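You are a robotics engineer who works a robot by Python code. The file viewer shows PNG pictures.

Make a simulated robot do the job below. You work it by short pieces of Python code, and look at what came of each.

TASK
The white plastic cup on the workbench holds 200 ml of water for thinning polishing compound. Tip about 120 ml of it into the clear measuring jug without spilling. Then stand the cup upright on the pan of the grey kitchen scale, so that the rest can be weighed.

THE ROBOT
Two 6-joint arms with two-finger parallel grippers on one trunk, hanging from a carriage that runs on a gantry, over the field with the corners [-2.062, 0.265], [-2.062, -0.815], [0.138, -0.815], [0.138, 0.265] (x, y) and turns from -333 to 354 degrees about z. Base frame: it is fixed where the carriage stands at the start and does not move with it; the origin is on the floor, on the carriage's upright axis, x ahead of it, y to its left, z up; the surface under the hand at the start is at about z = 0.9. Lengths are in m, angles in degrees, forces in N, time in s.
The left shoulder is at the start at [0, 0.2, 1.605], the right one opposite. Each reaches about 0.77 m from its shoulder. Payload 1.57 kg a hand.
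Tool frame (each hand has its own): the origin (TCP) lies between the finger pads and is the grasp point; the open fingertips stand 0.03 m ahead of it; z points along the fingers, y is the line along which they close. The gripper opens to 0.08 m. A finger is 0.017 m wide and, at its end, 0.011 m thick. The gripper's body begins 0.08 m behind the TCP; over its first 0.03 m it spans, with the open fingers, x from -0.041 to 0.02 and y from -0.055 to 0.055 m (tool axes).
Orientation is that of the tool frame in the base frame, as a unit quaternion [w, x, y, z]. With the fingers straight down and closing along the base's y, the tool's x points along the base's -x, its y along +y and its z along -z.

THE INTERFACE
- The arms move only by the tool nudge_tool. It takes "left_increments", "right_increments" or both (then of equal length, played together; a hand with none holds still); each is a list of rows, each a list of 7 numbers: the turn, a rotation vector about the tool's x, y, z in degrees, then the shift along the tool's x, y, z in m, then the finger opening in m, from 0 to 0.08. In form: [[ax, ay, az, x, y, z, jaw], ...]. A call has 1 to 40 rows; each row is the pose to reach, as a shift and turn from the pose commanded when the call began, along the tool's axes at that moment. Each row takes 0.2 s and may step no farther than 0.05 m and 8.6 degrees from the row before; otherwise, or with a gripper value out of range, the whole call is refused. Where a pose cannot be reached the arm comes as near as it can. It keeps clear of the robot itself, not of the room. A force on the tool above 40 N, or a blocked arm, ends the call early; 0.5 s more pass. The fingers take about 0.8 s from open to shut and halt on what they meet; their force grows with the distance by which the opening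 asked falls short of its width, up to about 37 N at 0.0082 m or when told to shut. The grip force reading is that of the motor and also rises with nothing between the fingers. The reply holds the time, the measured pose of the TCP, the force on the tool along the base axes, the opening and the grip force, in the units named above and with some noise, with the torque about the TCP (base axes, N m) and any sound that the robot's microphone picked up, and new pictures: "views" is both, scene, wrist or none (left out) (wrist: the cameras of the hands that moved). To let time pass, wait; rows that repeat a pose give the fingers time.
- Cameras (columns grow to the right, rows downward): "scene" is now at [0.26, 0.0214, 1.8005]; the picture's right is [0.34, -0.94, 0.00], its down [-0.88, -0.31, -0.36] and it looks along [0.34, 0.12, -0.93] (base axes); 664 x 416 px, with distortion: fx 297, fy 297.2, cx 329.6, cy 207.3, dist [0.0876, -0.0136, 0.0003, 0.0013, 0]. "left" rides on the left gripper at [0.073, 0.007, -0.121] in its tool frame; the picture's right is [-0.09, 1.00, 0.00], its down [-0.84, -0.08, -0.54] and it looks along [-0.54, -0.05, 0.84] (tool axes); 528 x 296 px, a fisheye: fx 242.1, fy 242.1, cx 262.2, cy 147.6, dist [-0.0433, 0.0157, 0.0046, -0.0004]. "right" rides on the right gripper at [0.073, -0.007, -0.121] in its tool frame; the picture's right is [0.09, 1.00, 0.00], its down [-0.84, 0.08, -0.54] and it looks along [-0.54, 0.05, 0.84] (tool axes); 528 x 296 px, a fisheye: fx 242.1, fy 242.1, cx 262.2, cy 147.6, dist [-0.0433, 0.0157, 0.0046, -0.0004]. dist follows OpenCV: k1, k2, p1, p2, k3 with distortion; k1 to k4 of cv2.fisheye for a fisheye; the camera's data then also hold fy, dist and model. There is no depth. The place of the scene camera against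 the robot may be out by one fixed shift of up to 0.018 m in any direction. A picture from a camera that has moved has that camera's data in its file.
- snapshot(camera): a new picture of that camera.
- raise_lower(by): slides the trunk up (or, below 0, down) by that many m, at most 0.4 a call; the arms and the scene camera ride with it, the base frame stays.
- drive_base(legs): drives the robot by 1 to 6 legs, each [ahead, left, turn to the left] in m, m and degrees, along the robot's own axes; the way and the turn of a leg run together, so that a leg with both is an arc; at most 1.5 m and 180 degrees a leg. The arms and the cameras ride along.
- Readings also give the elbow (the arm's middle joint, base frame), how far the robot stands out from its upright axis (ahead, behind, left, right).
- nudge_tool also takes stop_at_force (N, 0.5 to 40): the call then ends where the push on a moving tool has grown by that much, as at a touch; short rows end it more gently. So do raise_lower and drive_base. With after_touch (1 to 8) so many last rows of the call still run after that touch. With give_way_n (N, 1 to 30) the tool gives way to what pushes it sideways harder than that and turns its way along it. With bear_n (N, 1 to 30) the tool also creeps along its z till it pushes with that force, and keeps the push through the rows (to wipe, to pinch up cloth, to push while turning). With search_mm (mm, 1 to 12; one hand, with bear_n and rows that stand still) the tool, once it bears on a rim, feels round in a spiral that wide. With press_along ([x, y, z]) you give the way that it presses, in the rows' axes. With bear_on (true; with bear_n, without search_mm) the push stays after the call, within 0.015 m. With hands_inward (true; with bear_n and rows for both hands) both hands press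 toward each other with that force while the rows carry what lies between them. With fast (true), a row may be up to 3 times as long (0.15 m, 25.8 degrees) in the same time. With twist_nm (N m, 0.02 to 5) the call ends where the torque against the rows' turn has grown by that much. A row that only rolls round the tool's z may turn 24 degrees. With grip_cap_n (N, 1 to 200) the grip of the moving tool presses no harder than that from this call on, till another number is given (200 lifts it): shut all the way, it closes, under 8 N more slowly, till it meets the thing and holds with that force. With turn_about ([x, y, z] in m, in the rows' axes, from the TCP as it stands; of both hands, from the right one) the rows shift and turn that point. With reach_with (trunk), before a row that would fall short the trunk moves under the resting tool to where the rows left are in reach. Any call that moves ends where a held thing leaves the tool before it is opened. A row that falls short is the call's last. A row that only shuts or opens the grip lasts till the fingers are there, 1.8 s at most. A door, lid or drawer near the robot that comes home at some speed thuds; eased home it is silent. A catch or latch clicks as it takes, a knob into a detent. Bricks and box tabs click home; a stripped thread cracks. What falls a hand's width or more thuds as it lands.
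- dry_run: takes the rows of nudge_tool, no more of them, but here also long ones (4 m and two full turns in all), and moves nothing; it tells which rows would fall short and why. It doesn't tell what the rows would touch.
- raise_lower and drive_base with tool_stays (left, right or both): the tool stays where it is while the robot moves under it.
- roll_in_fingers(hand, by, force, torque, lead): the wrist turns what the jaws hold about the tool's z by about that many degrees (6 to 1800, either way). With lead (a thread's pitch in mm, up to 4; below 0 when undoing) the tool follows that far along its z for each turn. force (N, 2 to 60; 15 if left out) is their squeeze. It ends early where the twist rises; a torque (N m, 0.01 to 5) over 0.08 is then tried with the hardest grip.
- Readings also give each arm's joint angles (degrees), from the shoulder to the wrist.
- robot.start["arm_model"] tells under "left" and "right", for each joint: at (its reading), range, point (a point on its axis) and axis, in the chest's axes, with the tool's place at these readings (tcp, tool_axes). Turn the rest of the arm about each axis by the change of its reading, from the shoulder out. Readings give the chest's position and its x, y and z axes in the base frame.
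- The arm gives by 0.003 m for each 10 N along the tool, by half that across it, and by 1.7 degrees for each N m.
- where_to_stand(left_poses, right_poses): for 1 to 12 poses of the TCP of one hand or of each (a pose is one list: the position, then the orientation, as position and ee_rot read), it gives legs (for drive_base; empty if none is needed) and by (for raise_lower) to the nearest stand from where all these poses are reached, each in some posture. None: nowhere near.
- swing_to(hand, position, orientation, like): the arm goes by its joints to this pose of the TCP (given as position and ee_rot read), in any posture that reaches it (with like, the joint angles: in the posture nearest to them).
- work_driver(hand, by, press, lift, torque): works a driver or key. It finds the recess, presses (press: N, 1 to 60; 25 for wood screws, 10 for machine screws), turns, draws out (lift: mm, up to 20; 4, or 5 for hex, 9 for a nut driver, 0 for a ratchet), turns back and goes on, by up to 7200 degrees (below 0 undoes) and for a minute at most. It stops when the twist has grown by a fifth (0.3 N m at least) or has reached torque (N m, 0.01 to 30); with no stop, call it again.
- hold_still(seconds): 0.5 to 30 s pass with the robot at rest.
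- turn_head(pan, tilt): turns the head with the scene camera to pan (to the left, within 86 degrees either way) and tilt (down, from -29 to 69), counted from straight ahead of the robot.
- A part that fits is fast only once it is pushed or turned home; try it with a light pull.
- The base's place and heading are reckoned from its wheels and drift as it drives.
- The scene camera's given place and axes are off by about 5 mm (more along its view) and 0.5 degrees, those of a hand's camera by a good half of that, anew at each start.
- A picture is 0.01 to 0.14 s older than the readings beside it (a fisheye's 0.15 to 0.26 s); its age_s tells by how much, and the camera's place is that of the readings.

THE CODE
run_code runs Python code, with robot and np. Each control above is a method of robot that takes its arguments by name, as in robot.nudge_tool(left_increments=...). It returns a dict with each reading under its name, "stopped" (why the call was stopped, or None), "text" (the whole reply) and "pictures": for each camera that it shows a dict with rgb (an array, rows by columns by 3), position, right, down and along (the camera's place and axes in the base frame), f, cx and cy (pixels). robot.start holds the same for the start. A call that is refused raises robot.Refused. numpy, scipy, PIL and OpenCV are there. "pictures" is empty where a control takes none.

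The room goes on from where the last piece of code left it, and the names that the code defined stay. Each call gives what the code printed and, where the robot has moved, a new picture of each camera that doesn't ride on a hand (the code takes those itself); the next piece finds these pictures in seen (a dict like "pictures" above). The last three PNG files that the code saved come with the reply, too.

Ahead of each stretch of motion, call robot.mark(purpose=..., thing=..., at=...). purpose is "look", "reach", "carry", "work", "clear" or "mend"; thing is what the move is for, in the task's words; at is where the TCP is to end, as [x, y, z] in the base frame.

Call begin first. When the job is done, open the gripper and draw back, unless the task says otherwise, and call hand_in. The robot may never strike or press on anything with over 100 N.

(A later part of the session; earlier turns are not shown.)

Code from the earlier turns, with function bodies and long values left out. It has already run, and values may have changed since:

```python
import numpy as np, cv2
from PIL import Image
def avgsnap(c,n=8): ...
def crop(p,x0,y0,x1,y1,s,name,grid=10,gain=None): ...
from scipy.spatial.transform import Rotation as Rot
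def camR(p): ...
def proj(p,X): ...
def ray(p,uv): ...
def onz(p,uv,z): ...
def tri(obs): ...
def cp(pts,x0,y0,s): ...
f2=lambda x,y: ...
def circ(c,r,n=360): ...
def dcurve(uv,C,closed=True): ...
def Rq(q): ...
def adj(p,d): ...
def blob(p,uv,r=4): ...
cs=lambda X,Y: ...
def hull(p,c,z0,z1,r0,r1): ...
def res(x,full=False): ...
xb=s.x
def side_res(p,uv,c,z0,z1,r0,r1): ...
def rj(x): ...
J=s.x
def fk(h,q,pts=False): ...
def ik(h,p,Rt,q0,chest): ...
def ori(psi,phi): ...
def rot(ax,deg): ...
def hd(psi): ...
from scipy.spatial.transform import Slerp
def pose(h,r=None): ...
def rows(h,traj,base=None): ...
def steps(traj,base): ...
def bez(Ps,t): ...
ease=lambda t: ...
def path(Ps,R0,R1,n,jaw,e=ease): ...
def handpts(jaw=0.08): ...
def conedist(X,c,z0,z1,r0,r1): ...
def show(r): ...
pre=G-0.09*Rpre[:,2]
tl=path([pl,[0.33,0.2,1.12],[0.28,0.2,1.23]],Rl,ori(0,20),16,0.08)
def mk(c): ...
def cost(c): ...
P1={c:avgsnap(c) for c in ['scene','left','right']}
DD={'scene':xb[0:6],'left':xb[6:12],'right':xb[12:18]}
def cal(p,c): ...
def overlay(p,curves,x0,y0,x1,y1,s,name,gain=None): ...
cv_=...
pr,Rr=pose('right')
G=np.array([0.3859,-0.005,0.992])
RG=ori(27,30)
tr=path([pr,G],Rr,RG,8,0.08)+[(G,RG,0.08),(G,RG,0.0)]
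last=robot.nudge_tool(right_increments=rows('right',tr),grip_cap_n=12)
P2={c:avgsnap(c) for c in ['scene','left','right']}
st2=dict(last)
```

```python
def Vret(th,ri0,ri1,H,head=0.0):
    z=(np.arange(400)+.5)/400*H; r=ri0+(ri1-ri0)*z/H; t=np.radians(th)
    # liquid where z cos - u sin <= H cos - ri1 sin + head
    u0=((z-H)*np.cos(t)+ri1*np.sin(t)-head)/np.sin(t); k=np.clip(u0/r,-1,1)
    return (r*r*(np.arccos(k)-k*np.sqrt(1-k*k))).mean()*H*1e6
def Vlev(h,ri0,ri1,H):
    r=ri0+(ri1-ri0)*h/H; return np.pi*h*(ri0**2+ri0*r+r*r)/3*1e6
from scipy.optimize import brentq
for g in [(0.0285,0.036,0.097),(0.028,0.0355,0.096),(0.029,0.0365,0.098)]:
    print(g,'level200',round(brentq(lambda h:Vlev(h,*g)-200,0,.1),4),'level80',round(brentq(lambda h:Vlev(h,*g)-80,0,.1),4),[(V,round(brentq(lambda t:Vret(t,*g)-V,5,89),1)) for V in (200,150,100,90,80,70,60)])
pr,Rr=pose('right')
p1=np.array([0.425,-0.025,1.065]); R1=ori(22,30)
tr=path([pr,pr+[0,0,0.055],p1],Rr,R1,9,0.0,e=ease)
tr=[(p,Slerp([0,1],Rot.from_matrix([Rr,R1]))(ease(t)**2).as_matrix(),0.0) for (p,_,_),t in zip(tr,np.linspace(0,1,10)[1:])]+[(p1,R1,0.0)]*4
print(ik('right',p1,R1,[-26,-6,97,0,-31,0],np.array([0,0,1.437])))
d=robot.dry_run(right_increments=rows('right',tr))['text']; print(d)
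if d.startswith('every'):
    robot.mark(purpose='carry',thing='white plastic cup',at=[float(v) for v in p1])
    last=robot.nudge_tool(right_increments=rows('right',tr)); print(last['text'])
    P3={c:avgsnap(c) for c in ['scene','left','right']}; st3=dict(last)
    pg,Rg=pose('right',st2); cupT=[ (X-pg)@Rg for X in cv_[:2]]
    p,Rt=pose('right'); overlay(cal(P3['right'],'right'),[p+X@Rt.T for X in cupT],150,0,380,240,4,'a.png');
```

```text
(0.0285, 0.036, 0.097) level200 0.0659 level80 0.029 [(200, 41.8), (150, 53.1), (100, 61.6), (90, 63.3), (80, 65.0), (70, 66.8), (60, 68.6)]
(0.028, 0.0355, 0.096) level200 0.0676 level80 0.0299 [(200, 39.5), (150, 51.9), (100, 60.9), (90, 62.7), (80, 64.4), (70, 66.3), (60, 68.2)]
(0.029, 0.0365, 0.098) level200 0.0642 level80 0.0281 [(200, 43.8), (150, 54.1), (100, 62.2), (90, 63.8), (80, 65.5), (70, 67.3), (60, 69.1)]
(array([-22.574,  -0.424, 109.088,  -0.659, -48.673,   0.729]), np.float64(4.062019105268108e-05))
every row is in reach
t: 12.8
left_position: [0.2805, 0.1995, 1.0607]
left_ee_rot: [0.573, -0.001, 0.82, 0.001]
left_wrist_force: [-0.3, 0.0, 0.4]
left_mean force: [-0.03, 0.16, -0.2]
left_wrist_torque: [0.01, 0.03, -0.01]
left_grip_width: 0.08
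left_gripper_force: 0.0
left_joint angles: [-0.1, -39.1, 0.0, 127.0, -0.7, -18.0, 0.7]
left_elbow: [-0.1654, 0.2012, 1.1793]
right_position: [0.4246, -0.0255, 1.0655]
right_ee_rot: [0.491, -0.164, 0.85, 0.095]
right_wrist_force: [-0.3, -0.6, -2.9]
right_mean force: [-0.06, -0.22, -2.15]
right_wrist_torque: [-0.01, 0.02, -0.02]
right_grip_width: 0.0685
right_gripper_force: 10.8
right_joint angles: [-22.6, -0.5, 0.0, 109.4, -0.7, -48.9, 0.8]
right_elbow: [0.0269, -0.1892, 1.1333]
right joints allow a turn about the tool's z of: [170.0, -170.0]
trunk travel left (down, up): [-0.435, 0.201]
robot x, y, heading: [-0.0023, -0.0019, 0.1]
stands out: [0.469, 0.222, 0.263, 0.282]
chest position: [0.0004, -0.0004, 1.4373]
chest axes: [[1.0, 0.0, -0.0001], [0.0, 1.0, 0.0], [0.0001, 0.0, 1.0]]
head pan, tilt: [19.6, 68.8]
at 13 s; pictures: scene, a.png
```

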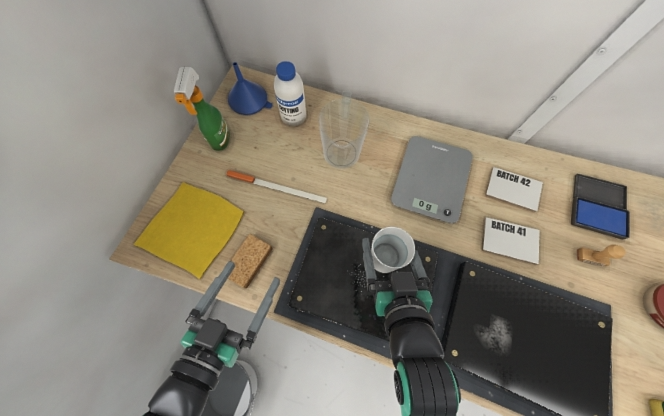

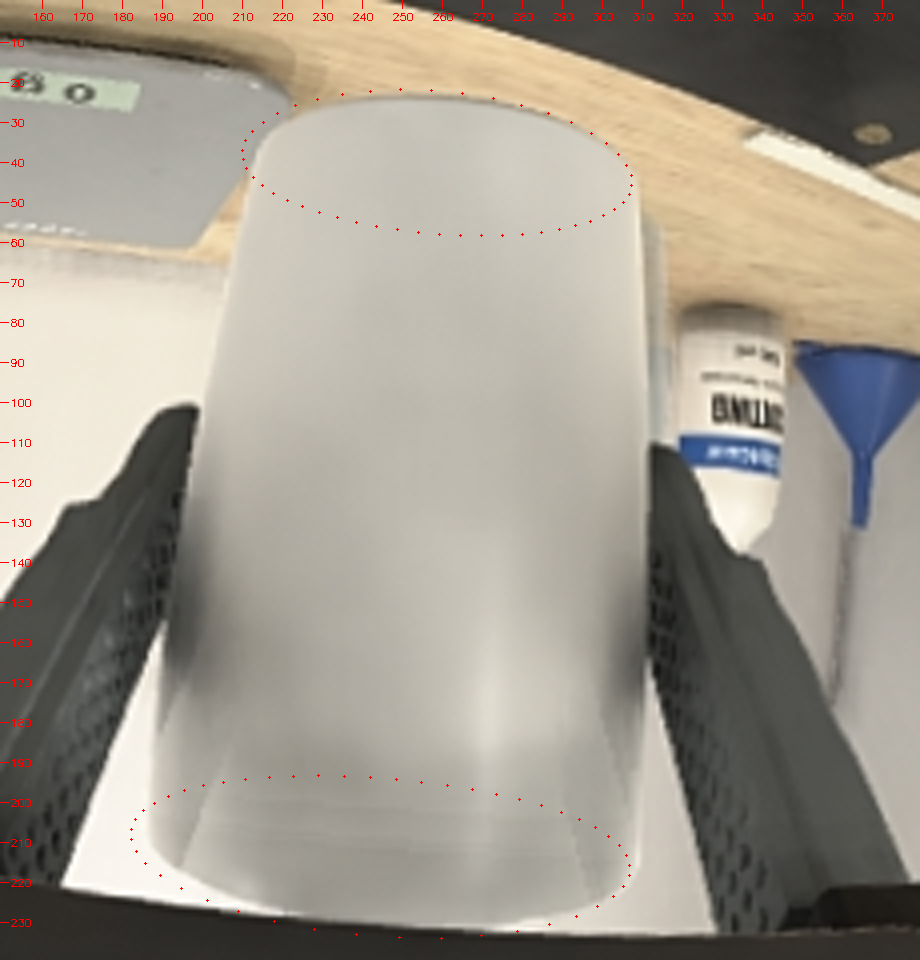

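```python
robot.mark(purpose='carry',thing='white plastic cup',at=[0.54,0.10,1.065])
last=robot.drive_base(legs=[[0.115,0.125,0]]); print(last['text'])
P4={c:avgsnap(c,12) for c in ['scene','left','right']}; st4=dict(last)
jc=[circ([J[0],J[1],1.045],J[5],48),circ([J[0],J[1],J[2]],J[4],48)]
u=proj(cal(P4['scene'],'scene'),[[J[0],J[1],1.0]])[0].astype(int)
overlay(cal(P4['scene'],'scene'),jc,u[0]-50,u[1]-50,u[0]+170,u[1]+120,5,'a.png')
overlay(cal(P4['left'],'left'),jc,0,0,300,180,4,'b.png')
overlay(cal(P4['right'],'right'),jc,0,0,528,296,2,'c.png');
```

```text
t: 14.5
left_position: [0.396, 0.3249, 1.062]
left_ee_rot: [0.573, -0.001, 0.82, 0.001]
left_wrist_force: [0.1, -0.2, -0.1]
left_wrist_torque: [0.01, -0.02, -0.05]
left_grip_width: 0.08
left_gripper_force: 0.0
left_joint angles: [-0.1, -39.1, 0.0, 127.0, -0.7, -18.0, 0.7]
left_elbow: [-0.0499, 0.3249, 1.1785]
right_position: [0.5405, 0.1005, 1.0645]
right_ee_rot: [0.491, -0.164, 0.85, 0.095]
right_wrist_force: [0.0, 0.1, -2.0]
right_wrist_torque: [-0.01, -0.03, 0.02]
right_grip_width: 0.0685
right_gripper_force: 10.3
right_joint angles: [-22.6, -0.5, 0.0, 109.4, -0.7, -48.9, 0.8]
right_elbow: [0.1446, -0.0621, 1.1358]
trunk travel left (down, up): [-0.435, 0.201]
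robot x, y, heading: [0.1142, 0.1259, 0.1]
stands out: [0.469, 0.222, 0.263, 0.282]
chest position: [0.1159, 0.126, 1.4364]
chest axes: [[1.0, 0.0, 0.0], [0.0, 1.0, 0.0002], [0.0, -0.0002, 1.0]]
head pan, tilt: [19.6, 68.8]
at 15 s; pictures: scene, a.png, b.png, c.png
```

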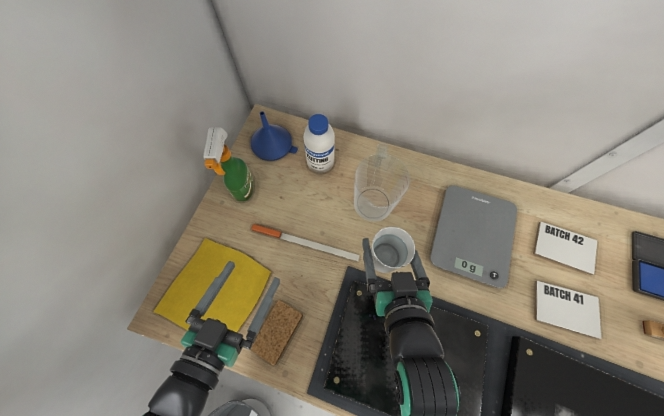

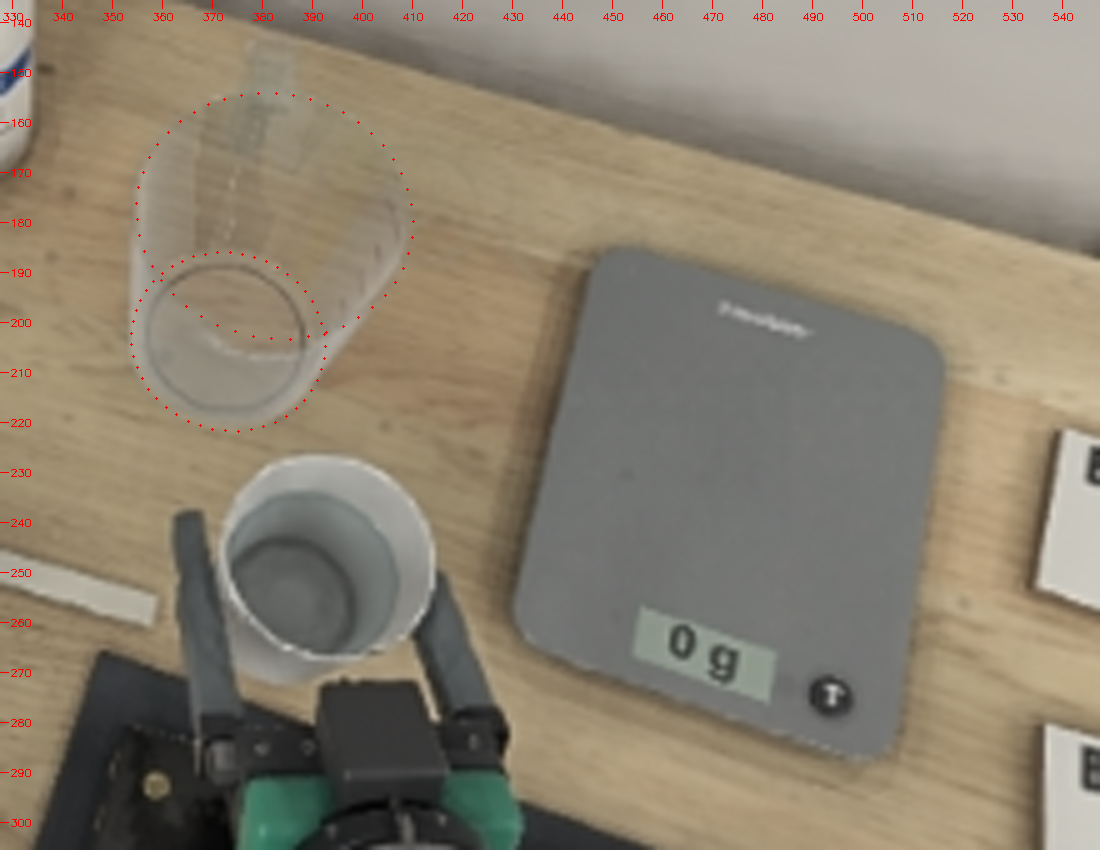

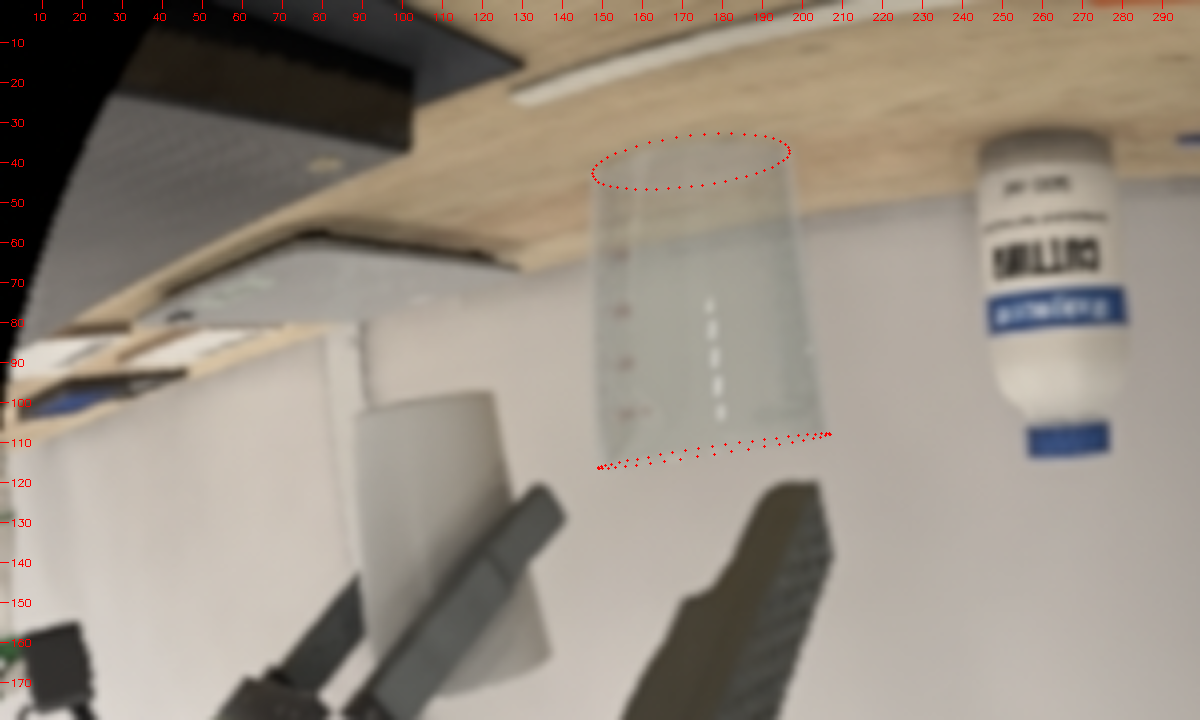

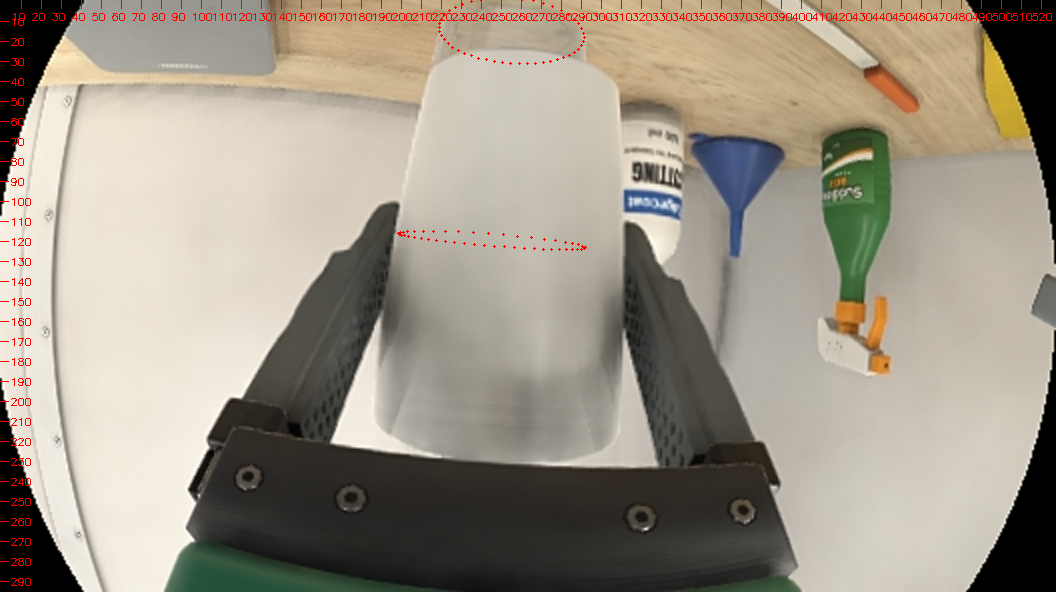

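```python
JC=np.array([0.692,0.152]); JZ=1.045; PSI=20; dvec=hd(PSI+90); ch=np.array([0.116,0.126,1.4365])
R0=ori(PSI,30)
def handpts2(jaw):
    o=[]
    for z in np.linspace(-0.08,0.03,23):
        for sx in(-.0085,0,.0085):
            for sy in (-1,1):
                for th in (0,0.011 if z>0.008 else 0.017): o.append([sx,sy*(jaw/2+th),z])
    for z in (-0.075,-0.09,-0.11,-0.13,-0.15):
        for x in np.linspace(-0.02,0.022,4):
            for y in np.linspace(-.06,.06,7): o.append([x,y,z])
        for y in (-.02,0,.02): o.append([-0.042,y,z])
    for x in (0.055,0.095):
        for y in (-0.03,0.02):
            for z in (-0.105,-0.145): o.append([x,y,z])
    return np.array(o)
cupw=np.vstack([circ([0,0,z],0.0295+0.0075*(z+.058)/.099,36) for z in np.linspace(-.058,.041,21)])
HC=np.vstack([handpts2(0.0686),cupw@R0])
def jugclear(p,Rt):
    X=p+HC@Rt.T
    return min(conedist(X,JC,.9,JZ,.049,.058),conedist(X,(0.637,0.137),1.0,JZ,.005,.016),conedist(X,(0.765,0.168),0.93,JZ-0.005,.02,.02))
def pour_pose(th,s,h):
    Rp=rot(hd(PSI),-th); lip=np.r_[JC,JZ+h]-s*dvec
    return lip-Rp@(0.0365*dvec+[0,0,0.041]),Rp@R0
for th in (25,30,35,40,45,50,55,60,65,70):
    print(th,[(s,round(brentq(lambda h:jugclear(*pour_pose(th,s,h))-0.010,0.0,0.15),3)) for s in (0.035,0.028,0.02,0.012)])
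```

```text
25 [(0.035, 0.071), (0.028, 0.075), (0.02, 0.089), (0.012, 0.097)]
30 [(0.035, 0.068), (0.028, 0.069), (0.02, 0.074), (0.012, 0.086)]
35 [(0.035, 0.062), (0.028, 0.066), (0.02, 0.067), (0.012, 0.073)]
40 [(0.035, 0.058), (0.028, 0.061), (0.02, 0.064), (0.012, 0.064)]
45 [(0.035, 0.056), (0.028, 0.056), (0.02, 0.06), (0.012, 0.061)]
50 [(0.035, 0.052), (0.028, 0.054), (0.02, 0.054), (0.012, 0.057)]
55 [(0.035, 0.046), (0.028, 0.051), (0.02, 0.051), (0.012, 0.052)]
60 [(0.035, 0.042), (0.028, 0.046), (0.02, 0.048), (0.012, 0.048)]
65 [(0.035, 0.038), (0.028, 0.041), (0.02, 0.045), (0.012, 0.045)]
70 [(0.035, 0.035), (0.028, 0.037), (0.02, 0.04), (0.012, 0.041)]
at 15 s; pictures: none, as the robot has not moved
```

```python
def PP(th):
    return pour_pose(th,np.interp(th,[25,40,65],[0.036,0.026,0.022]),np.interp(th,[25,30,40,50,60,65,70],[0.073,0.069,0.062,0.054,0.0475,0.044,0.040]))
pr,Rr=pose('right'); pe,Re=PP(27)
n=18; sl=Slerp([0,1],Rot.from_matrix([Rr,Re])); tr=[]; q=np.array([-22.6,-.5,109.4,-.7,-48.9,.8])
for t in np.linspace(0,1,n+1)[1:]:
    e=ease(t); p=bez([pr,[0.60,0.06,1.085],[0.70,0.03,1.10],pe],e); Rt=sl(e**3).as_matrix(); tr.append((p,Rt,0.0))
    q,er=ik('right',p,Rt,q,ch); print(p,round(jugclear(p,Rt),3),q.round(0),round(er,1))
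for th in (35,45,55,65,70):
    p,Rt=PP(th); q,er=ik('right',p,Rt,q,ch); print(th,p,round(jugclear(p,Rt),3),q.round(0),round(er,1))
print(steps(tr,(pr,Rr)))
print(robot.dry_run(right_increments=rows('right',tr+[(*PP(th),0.0) for th in range(32,72,4)]))['text'])
Lref=avgsnap('left',30)
```

```text
[0.542 0.1   1.065] 0.054 [-22.  -0. 109.  -1. -49.   1.] 0.0
[0.546 0.097 1.066] 0.051 [-21.   0. 109.   0. -49.  -1.] 0.0
[0.553 0.093 1.069] 0.047 [-20.   1. 108.   2. -49.  -2.] 0.0
[0.563 0.087 1.071] 0.042 [-18.   3. 107.   4. -50.  -4.] 0.0
[0.576 0.08  1.075] 0.036 [-16.   5. 106.   6. -50.  -7.] 0.0
[0.591 0.073 1.079] 0.031 [-14.   7. 103.   8. -51.  -9.] 0.0
[0.608 0.066 1.082] 0.022 [-13.  10. 100.  10. -51. -12.] 0.0
[0.627 0.06  1.086] 0.021 [-11.  13.  97.  11. -51. -14.] 0.0
[0.645 0.055 1.089] 0.02 [-10.  17.  93.  11. -50. -15.] 0.0
[0.663 0.052 1.092] 0.019 [-10.  20.  88.  10. -49. -17.] 0.0
[0.679 0.052 1.094] 0.019 [-10.  23.  84.   7. -47. -17.] 0.0
[0.692 0.053 1.096] 0.019 [-11.  25.  80.   4. -45. -18.] 0.0
[0.703 0.056 1.097] 0.018 [-12.  27.  77.  -0. -43. -17.] 0.0
[0.711 0.06  1.097] 0.016 [-14.  29.  73.  -5. -41. -16.] 0.0
[0.716 0.064 1.097] 0.014 [-15.  30.  71. -10. -39. -14.] 0.0
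[0.719 0.068 1.097] 0.013 [-16.  31.  69. -14. -38. -12.] 0.0
[0.721 0.07  1.097] 0.011 [-17.  31.  67. -17. -37. -11.] 0.0
[0.721 0.071 1.096] 0.011 [-17.  31.  67. -18. -37. -10.] 0.0
35 [0.72  0.074 1.098] 0.01 [-20.  31.  65. -29. -36.  -7.] 0.0
45 [0.719 0.077 1.1  ] 0.011 [-22.  32.  63. -43. -34.  -3.] 0.0
55 [0.719 0.079 1.102] 0.009 [-24.  32.  59. -58. -34.   3.] 0.0
65 [0.718 0.082 1.105] 0.01 [-26.  33.  53. -74. -34.  10.] 0.0
70 [0.717 0.083 1.105] 0.011 [-26.  34.  50. -82. -35.  15.] 0.0
(np.float64(0.01979655220980164), np.float64(3.6389322507673505))
every row is in reach
at 15 s; pictures: scene
```

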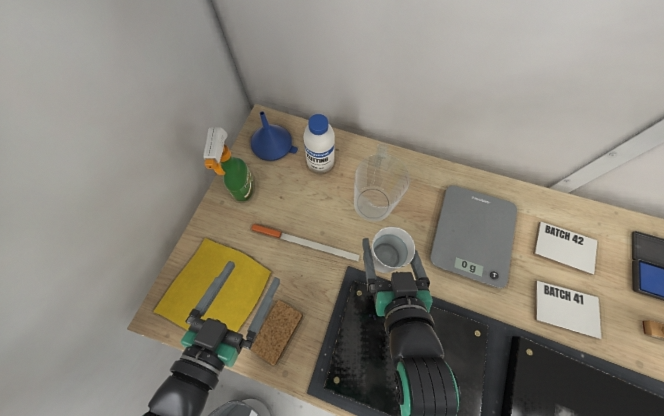

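```python
robot.mark(purpose='carry',thing='white plastic cup',at=[float(v) for v in pe])
last=robot.nudge_tool(right_increments=rows('right',tr+[tr[-1]]*7)); print(last['text'])
P5={c:avgsnap(c,12) for c in ['scene','left','right']}; st5=dict(last)
def cupcurves():
    p,Rt=pose('right'); return [p+(circ([0,0,.041],.037,48)@R0)@Rt.T,p+(circ([0,0,-.058],.0295,48)@R0)@Rt.T]
def tilt():
    a=pose('right')[1]@R0.T@[0,0,1]; return np.degrees(np.arccos(a[2])),np.degrees(np.arctan2(a[1],a[0]))
print(tilt())
jc=[circ([*JC,JZ],J[5],48),circ([*JC,J[2]],J[4],48)]
overlay(cal(P5['scene'],'scene'),jc+cupcurves()[:1],335,115,485,255,7,'a.png')
overlay(cal(P5['left'],'left'),jc+cupcurves(),40,20,240,220,5,'b.png')
overlay(cal(P5['right'],'right'),jc,0,0,528,296,2,'c.png');
```

```text
t: 19.8
left_position: [0.3963, 0.3252, 1.0619]
left_ee_rot: [0.573, -0.001, 0.82, 0.001]
left_wrist_force: [0.3, -0.5, -0.1]
left_mean force: [-0.16, -0.04, 0.25]
left_wrist_torque: [0.0, -0.01, 0.01]
left_grip_width: 0.08
left_gripper_force: 0.0
left_joint angles: [-0.1, -39.1, 0.0, 127.0, -0.8, -18.0, 0.8]
left_elbow: [-0.0518, 0.3266, 1.1783]
right_position: [0.7209, 0.0714, 1.0974]
right_ee_rot: [0.514, -0.263, 0.809, -0.112]
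right_wrist_force: [-0.2, -0.5, -2.6]
right_mean force: [0.08, 0.02, -2.16]
right_wrist_torque: [0.0, 0.01, 0.02]
right_grip_width: 0.0685
right_gripper_force: 10.8
right_joint angles: [-17.1, 31.4, 0.0, 67.3, -17.0, -37.0, -11.4]
right_elbow: [0.2947, -0.0192, 1.1933]
right joints allow a turn about the tool's z of: [180.0, -160.0]
trunk travel left (down, up): [-0.435, 0.201]
robot x, y, heading: [0.1146, 0.1263, 0.1]
stands out: [0.649, 0.222, 0.263, 0.278]
chest position: [0.1162, 0.1263, 1.4364]
chest axes: [[1.0, 0.0, -0.0001], [0.0, 1.0, 0.0], [0.0001, 0.0, 1.0]]
head pan, tilt: [19.6, 68.8]
(np.float64(26.83382728525474), np.float64(110.25328000292092))
at 20 s; pictures: scene, a.png, b.png, c.png
```

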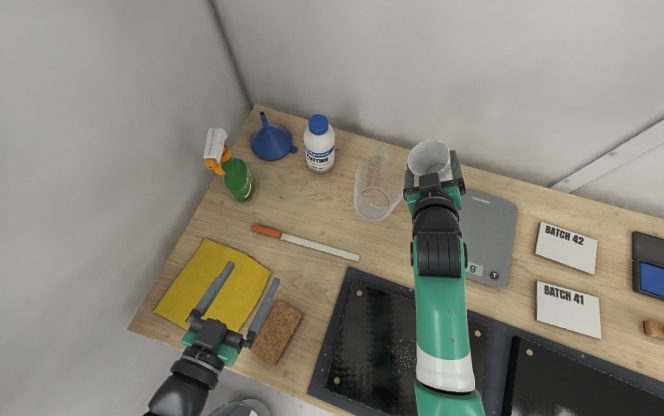

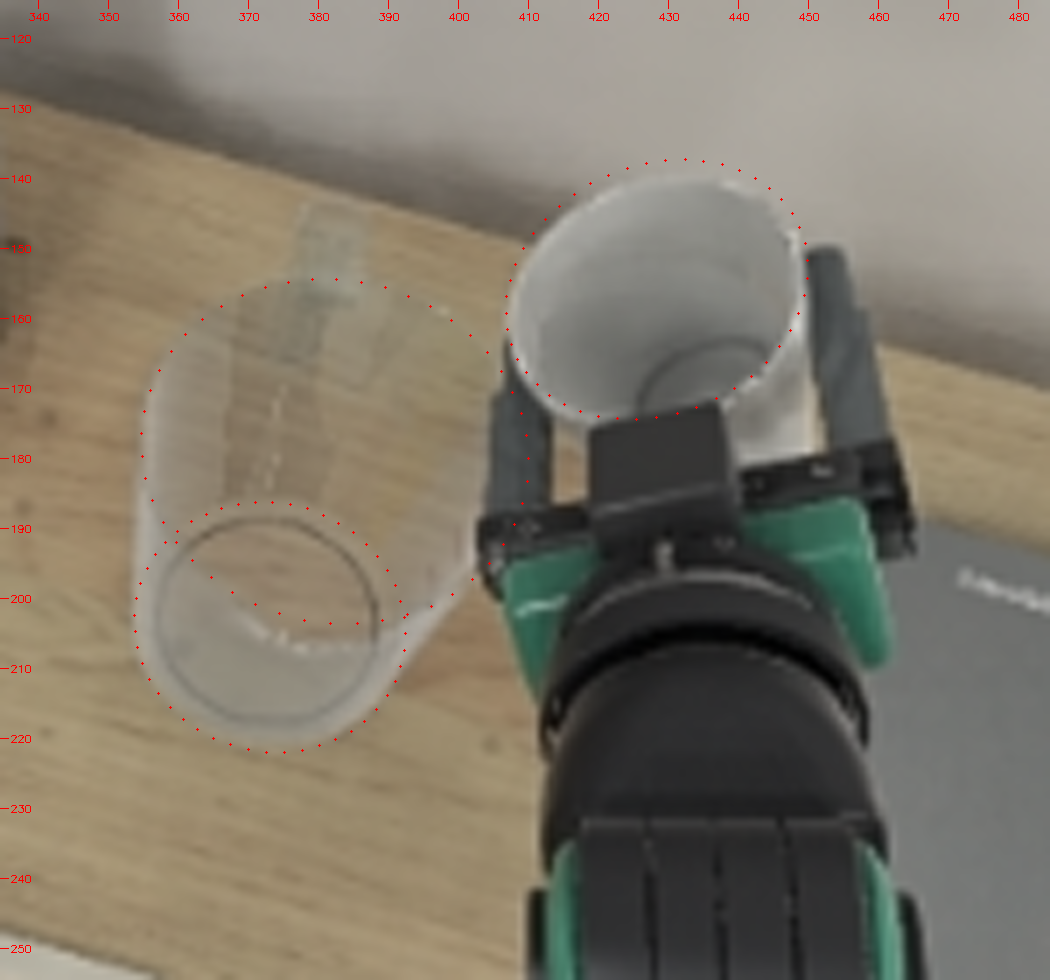

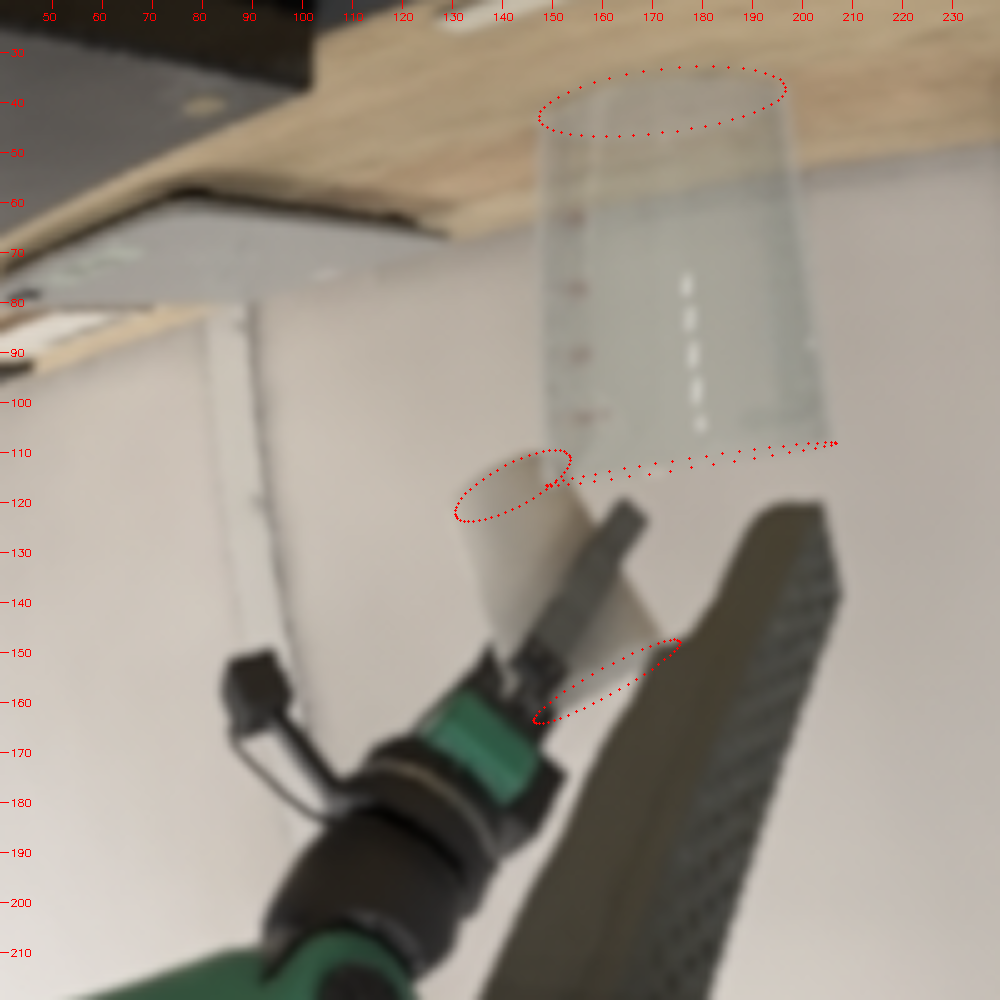

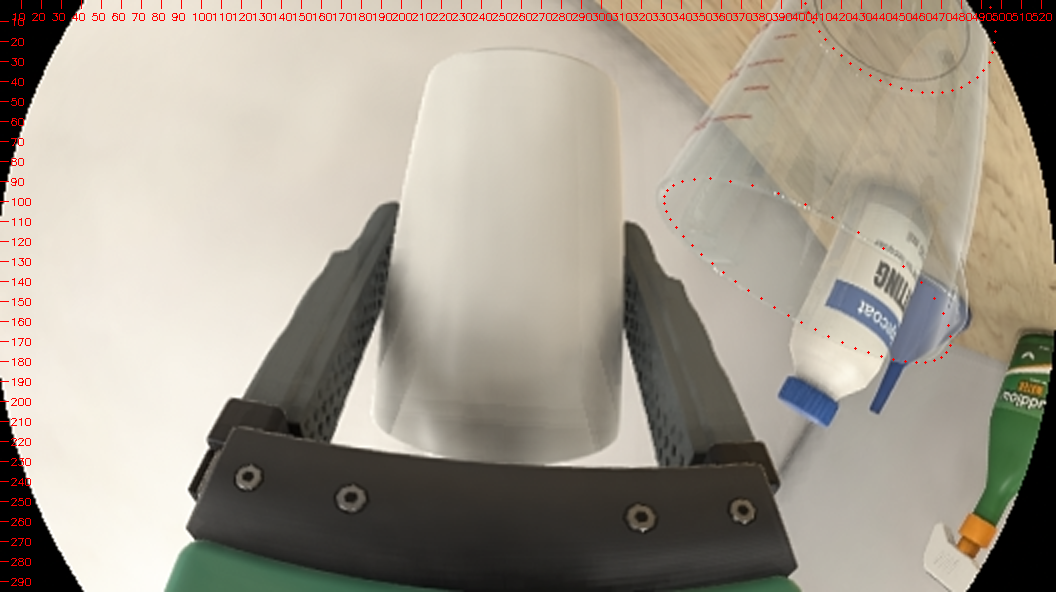

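```python
ths=[28,30,32.5,35,37.5,39.5]+list(np.linspace(41.2,63.2,15))+[64.2,64.8,65]
tr=[(*PP(th),0.0) for th in ths]; tr+= [tr[-1]]*9
robot.mark(purpose='work',thing='tip water from the cup into the measuring jug',at=[float(v) for v in tr[-1][0]])
last=robot.nudge_tool(right_increments=rows('right',tr),views='both'); print(last['text']); print(tilt())
P6a=last['pictures']
P6={c:avgsnap(c,8) for c in ['left','scene','right']}; st6=dict(last)
b1=crop(P6a['scene'],335,115,465,255,5,'a.png'); b2=crop(P6['scene'],335,115,465,255,5,'a.png'); Image.fromarray(np.hstack([b1,b2])).save('a.png')
crop(P6['left'],100,20,240,200,6,'b.png')
b1=crop(P6a['right'],264,0,528,296,3,'c.png'); b2=crop(P6['right'],264,0,528,296,3,'c.png'); Image.fromarray(np.hstack([b1,b2])).save('c.png')
```

```text
t: 26.5
left_position: [0.3963, 0.3251, 1.0619]
left_ee_rot: [0.573, -0.001, 0.82, 0.001]
left_wrist_force: [0.8, 0.1, -1.2]
left_mean force: [0.0, -0.35, -0.11]
left_wrist_torque: [-0.01, -0.01, 0.02]
left_grip_width: 0.08
left_gripper_force: 0.1
left_joint angles: [-0.1, -39.1, 0.0, 127.0, -0.8, -18.0, 0.8]
left_elbow: [-0.0518, 0.3266, 1.1783]
right_position: [0.7165, 0.0826, 1.1049]
right_ee_rot: [0.495, -0.392, 0.673, -0.384]
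right_wrist_force: [0.3, 0.2, -1.6]
right_mean force: [-0.15, 0.01, -1.41]
right_wrist_torque: [0.01, 0.01, 0.02]
right_grip_width: 0.0683
right_gripper_force: 10.6
right_joint angles: [-25.7, 33.0, 0.0, 53.5, -73.0, -34.1, 9.7]
right_elbow: [0.2893, 0.0107, 1.2009]
right joints allow a turn about the tool's z of: [160.0, -180.0]
trunk travel left (down, up): [-0.435, 0.201]
robot x, y, heading: [0.1146, 0.1263, 0.1]
stands out: [0.639, 0.222, 0.263, 0.284]
chest position: [0.1162, 0.1263, 1.4364]
chest axes: [[1.0, 0.0, -0.0001], [0.0, 1.0, 0.0], [0.0001, 0.0, 1.0]]
head pan, tilt: [19.6, 68.8]
(np.float64(64.92950859310355), np.float64(109.96487084081922))
at 28 s; pictures: scene, a.png, b.png, c.png
```

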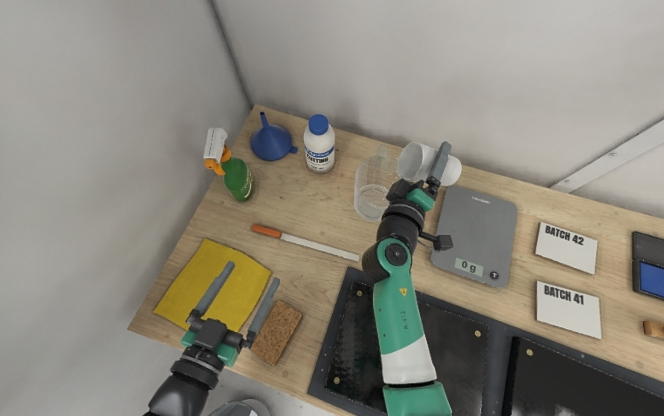

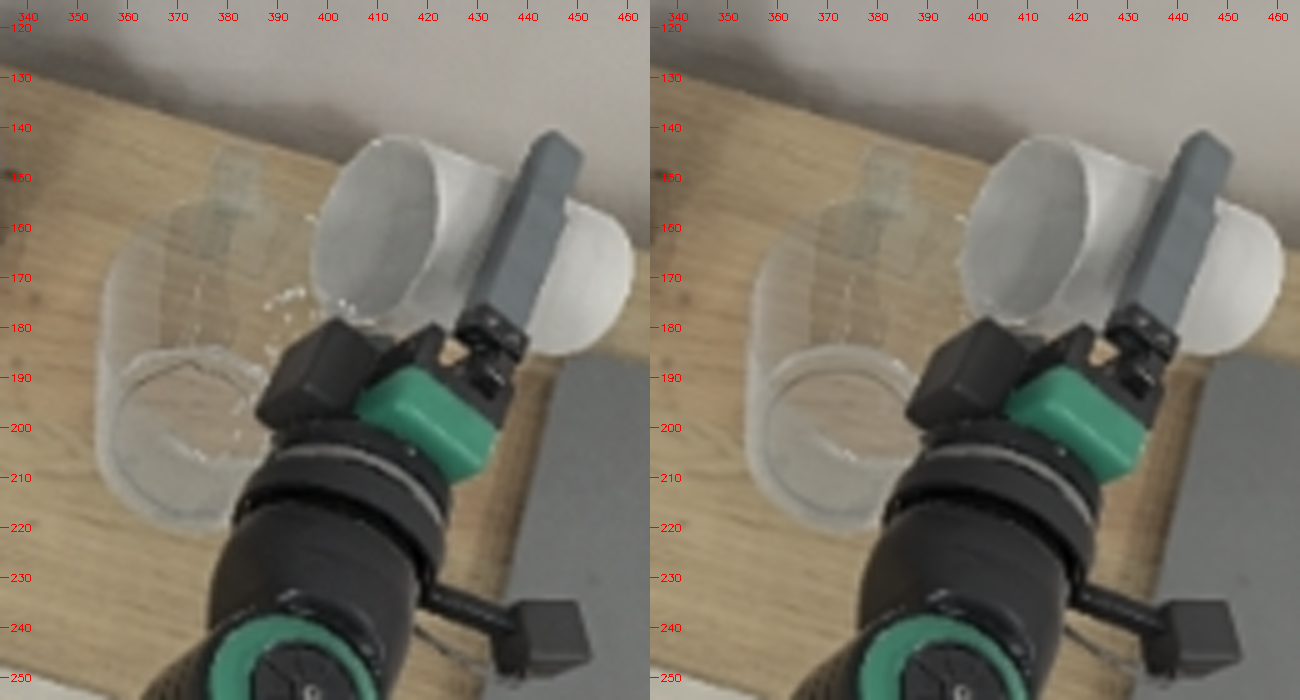

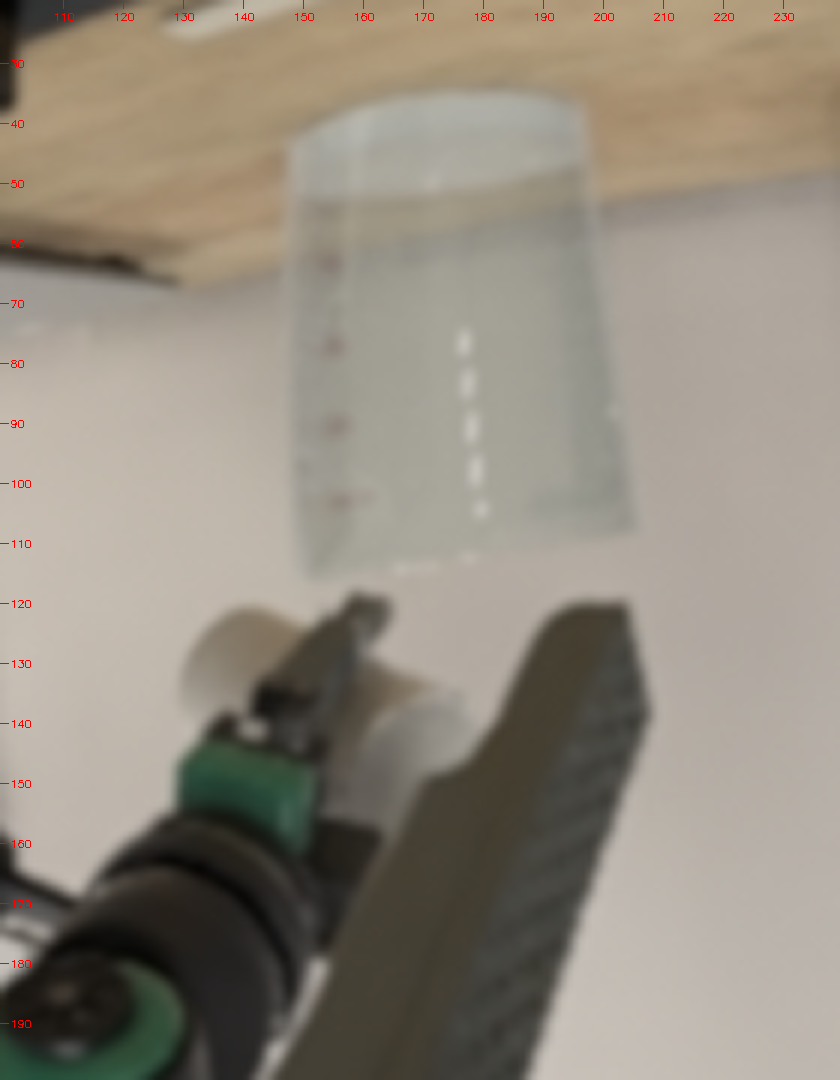

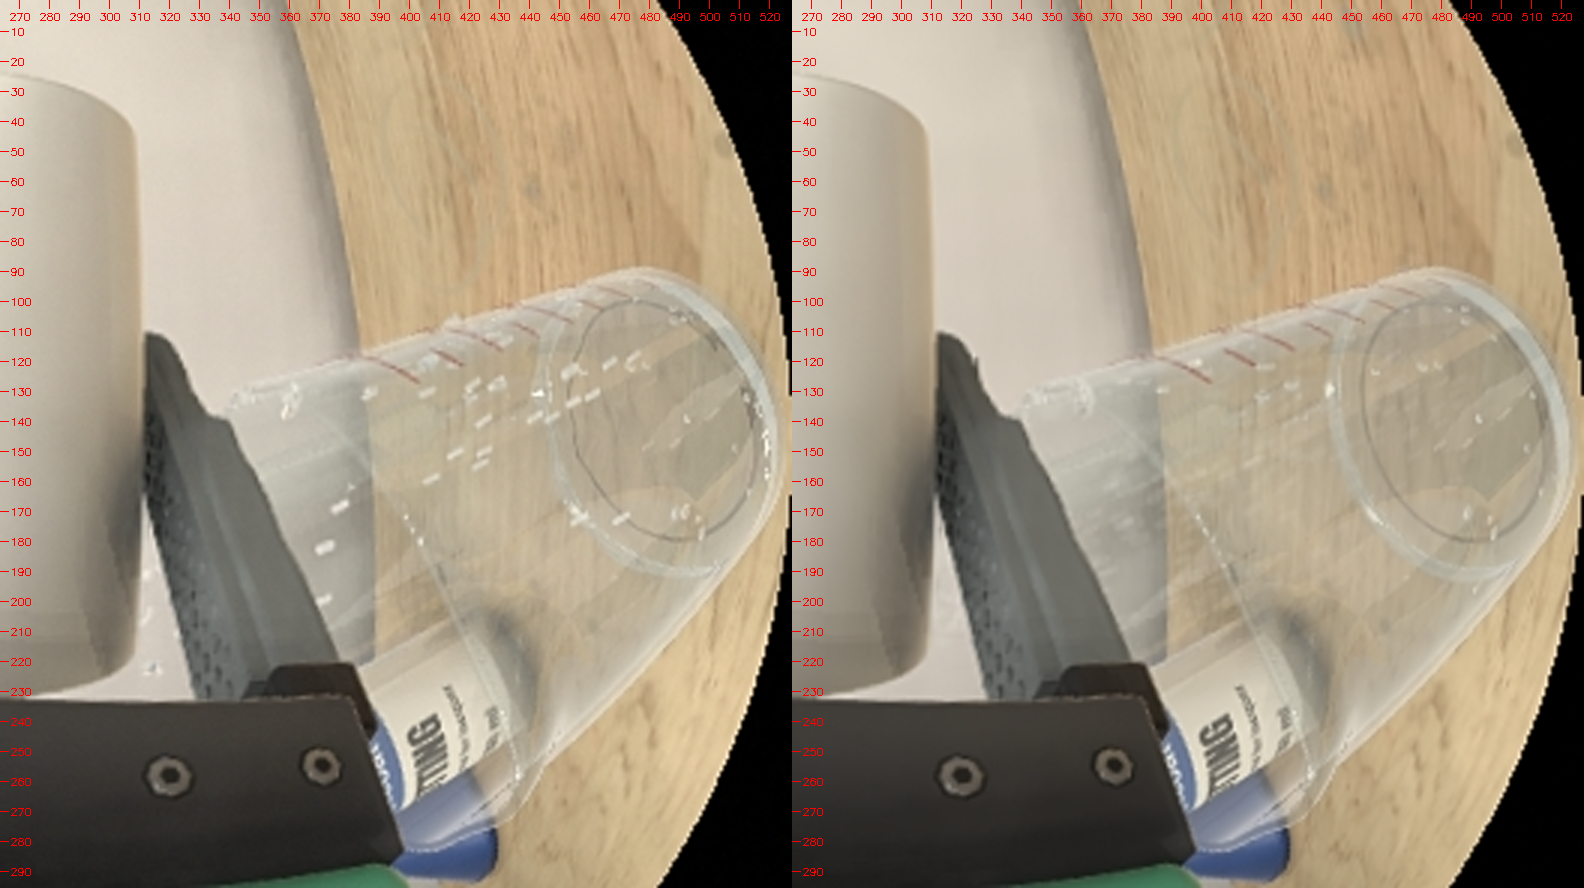

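```python
P7={c:avgsnap(c,12) for c in ['right','left','scene']}
Rr7=cal(P7['right'],'right'); Ll7=cal(P7['left'],'left')
crop(Rr7,370,80,528,200,9,'a.png',gain=(120,225))
a=P7['left']['rgb'].astype(float); b=Lref['rgb'].astype(float)
k=(a[60:100,210:240].mean((0,1))/b[60:100,210:240].mean((0,1)))
q=dict(P7['left']); q['rgb']=np.clip((a-b*k)*4+100,0,255).astype(np.uint8)
b1=crop(P7['left'],140,25,210,70,11,'b.png',gain=(110,200)); b2=crop(q,140,25,210,70,11,'b.png'); Image.fromarray(np.vstack([b1,b2])).save('b.png')
crop(P7['scene'],345,135,430,230,10,'c.png',gain=(90,210));
```

```text
at 33 s; pictures: a.png, b.png, c.png
```

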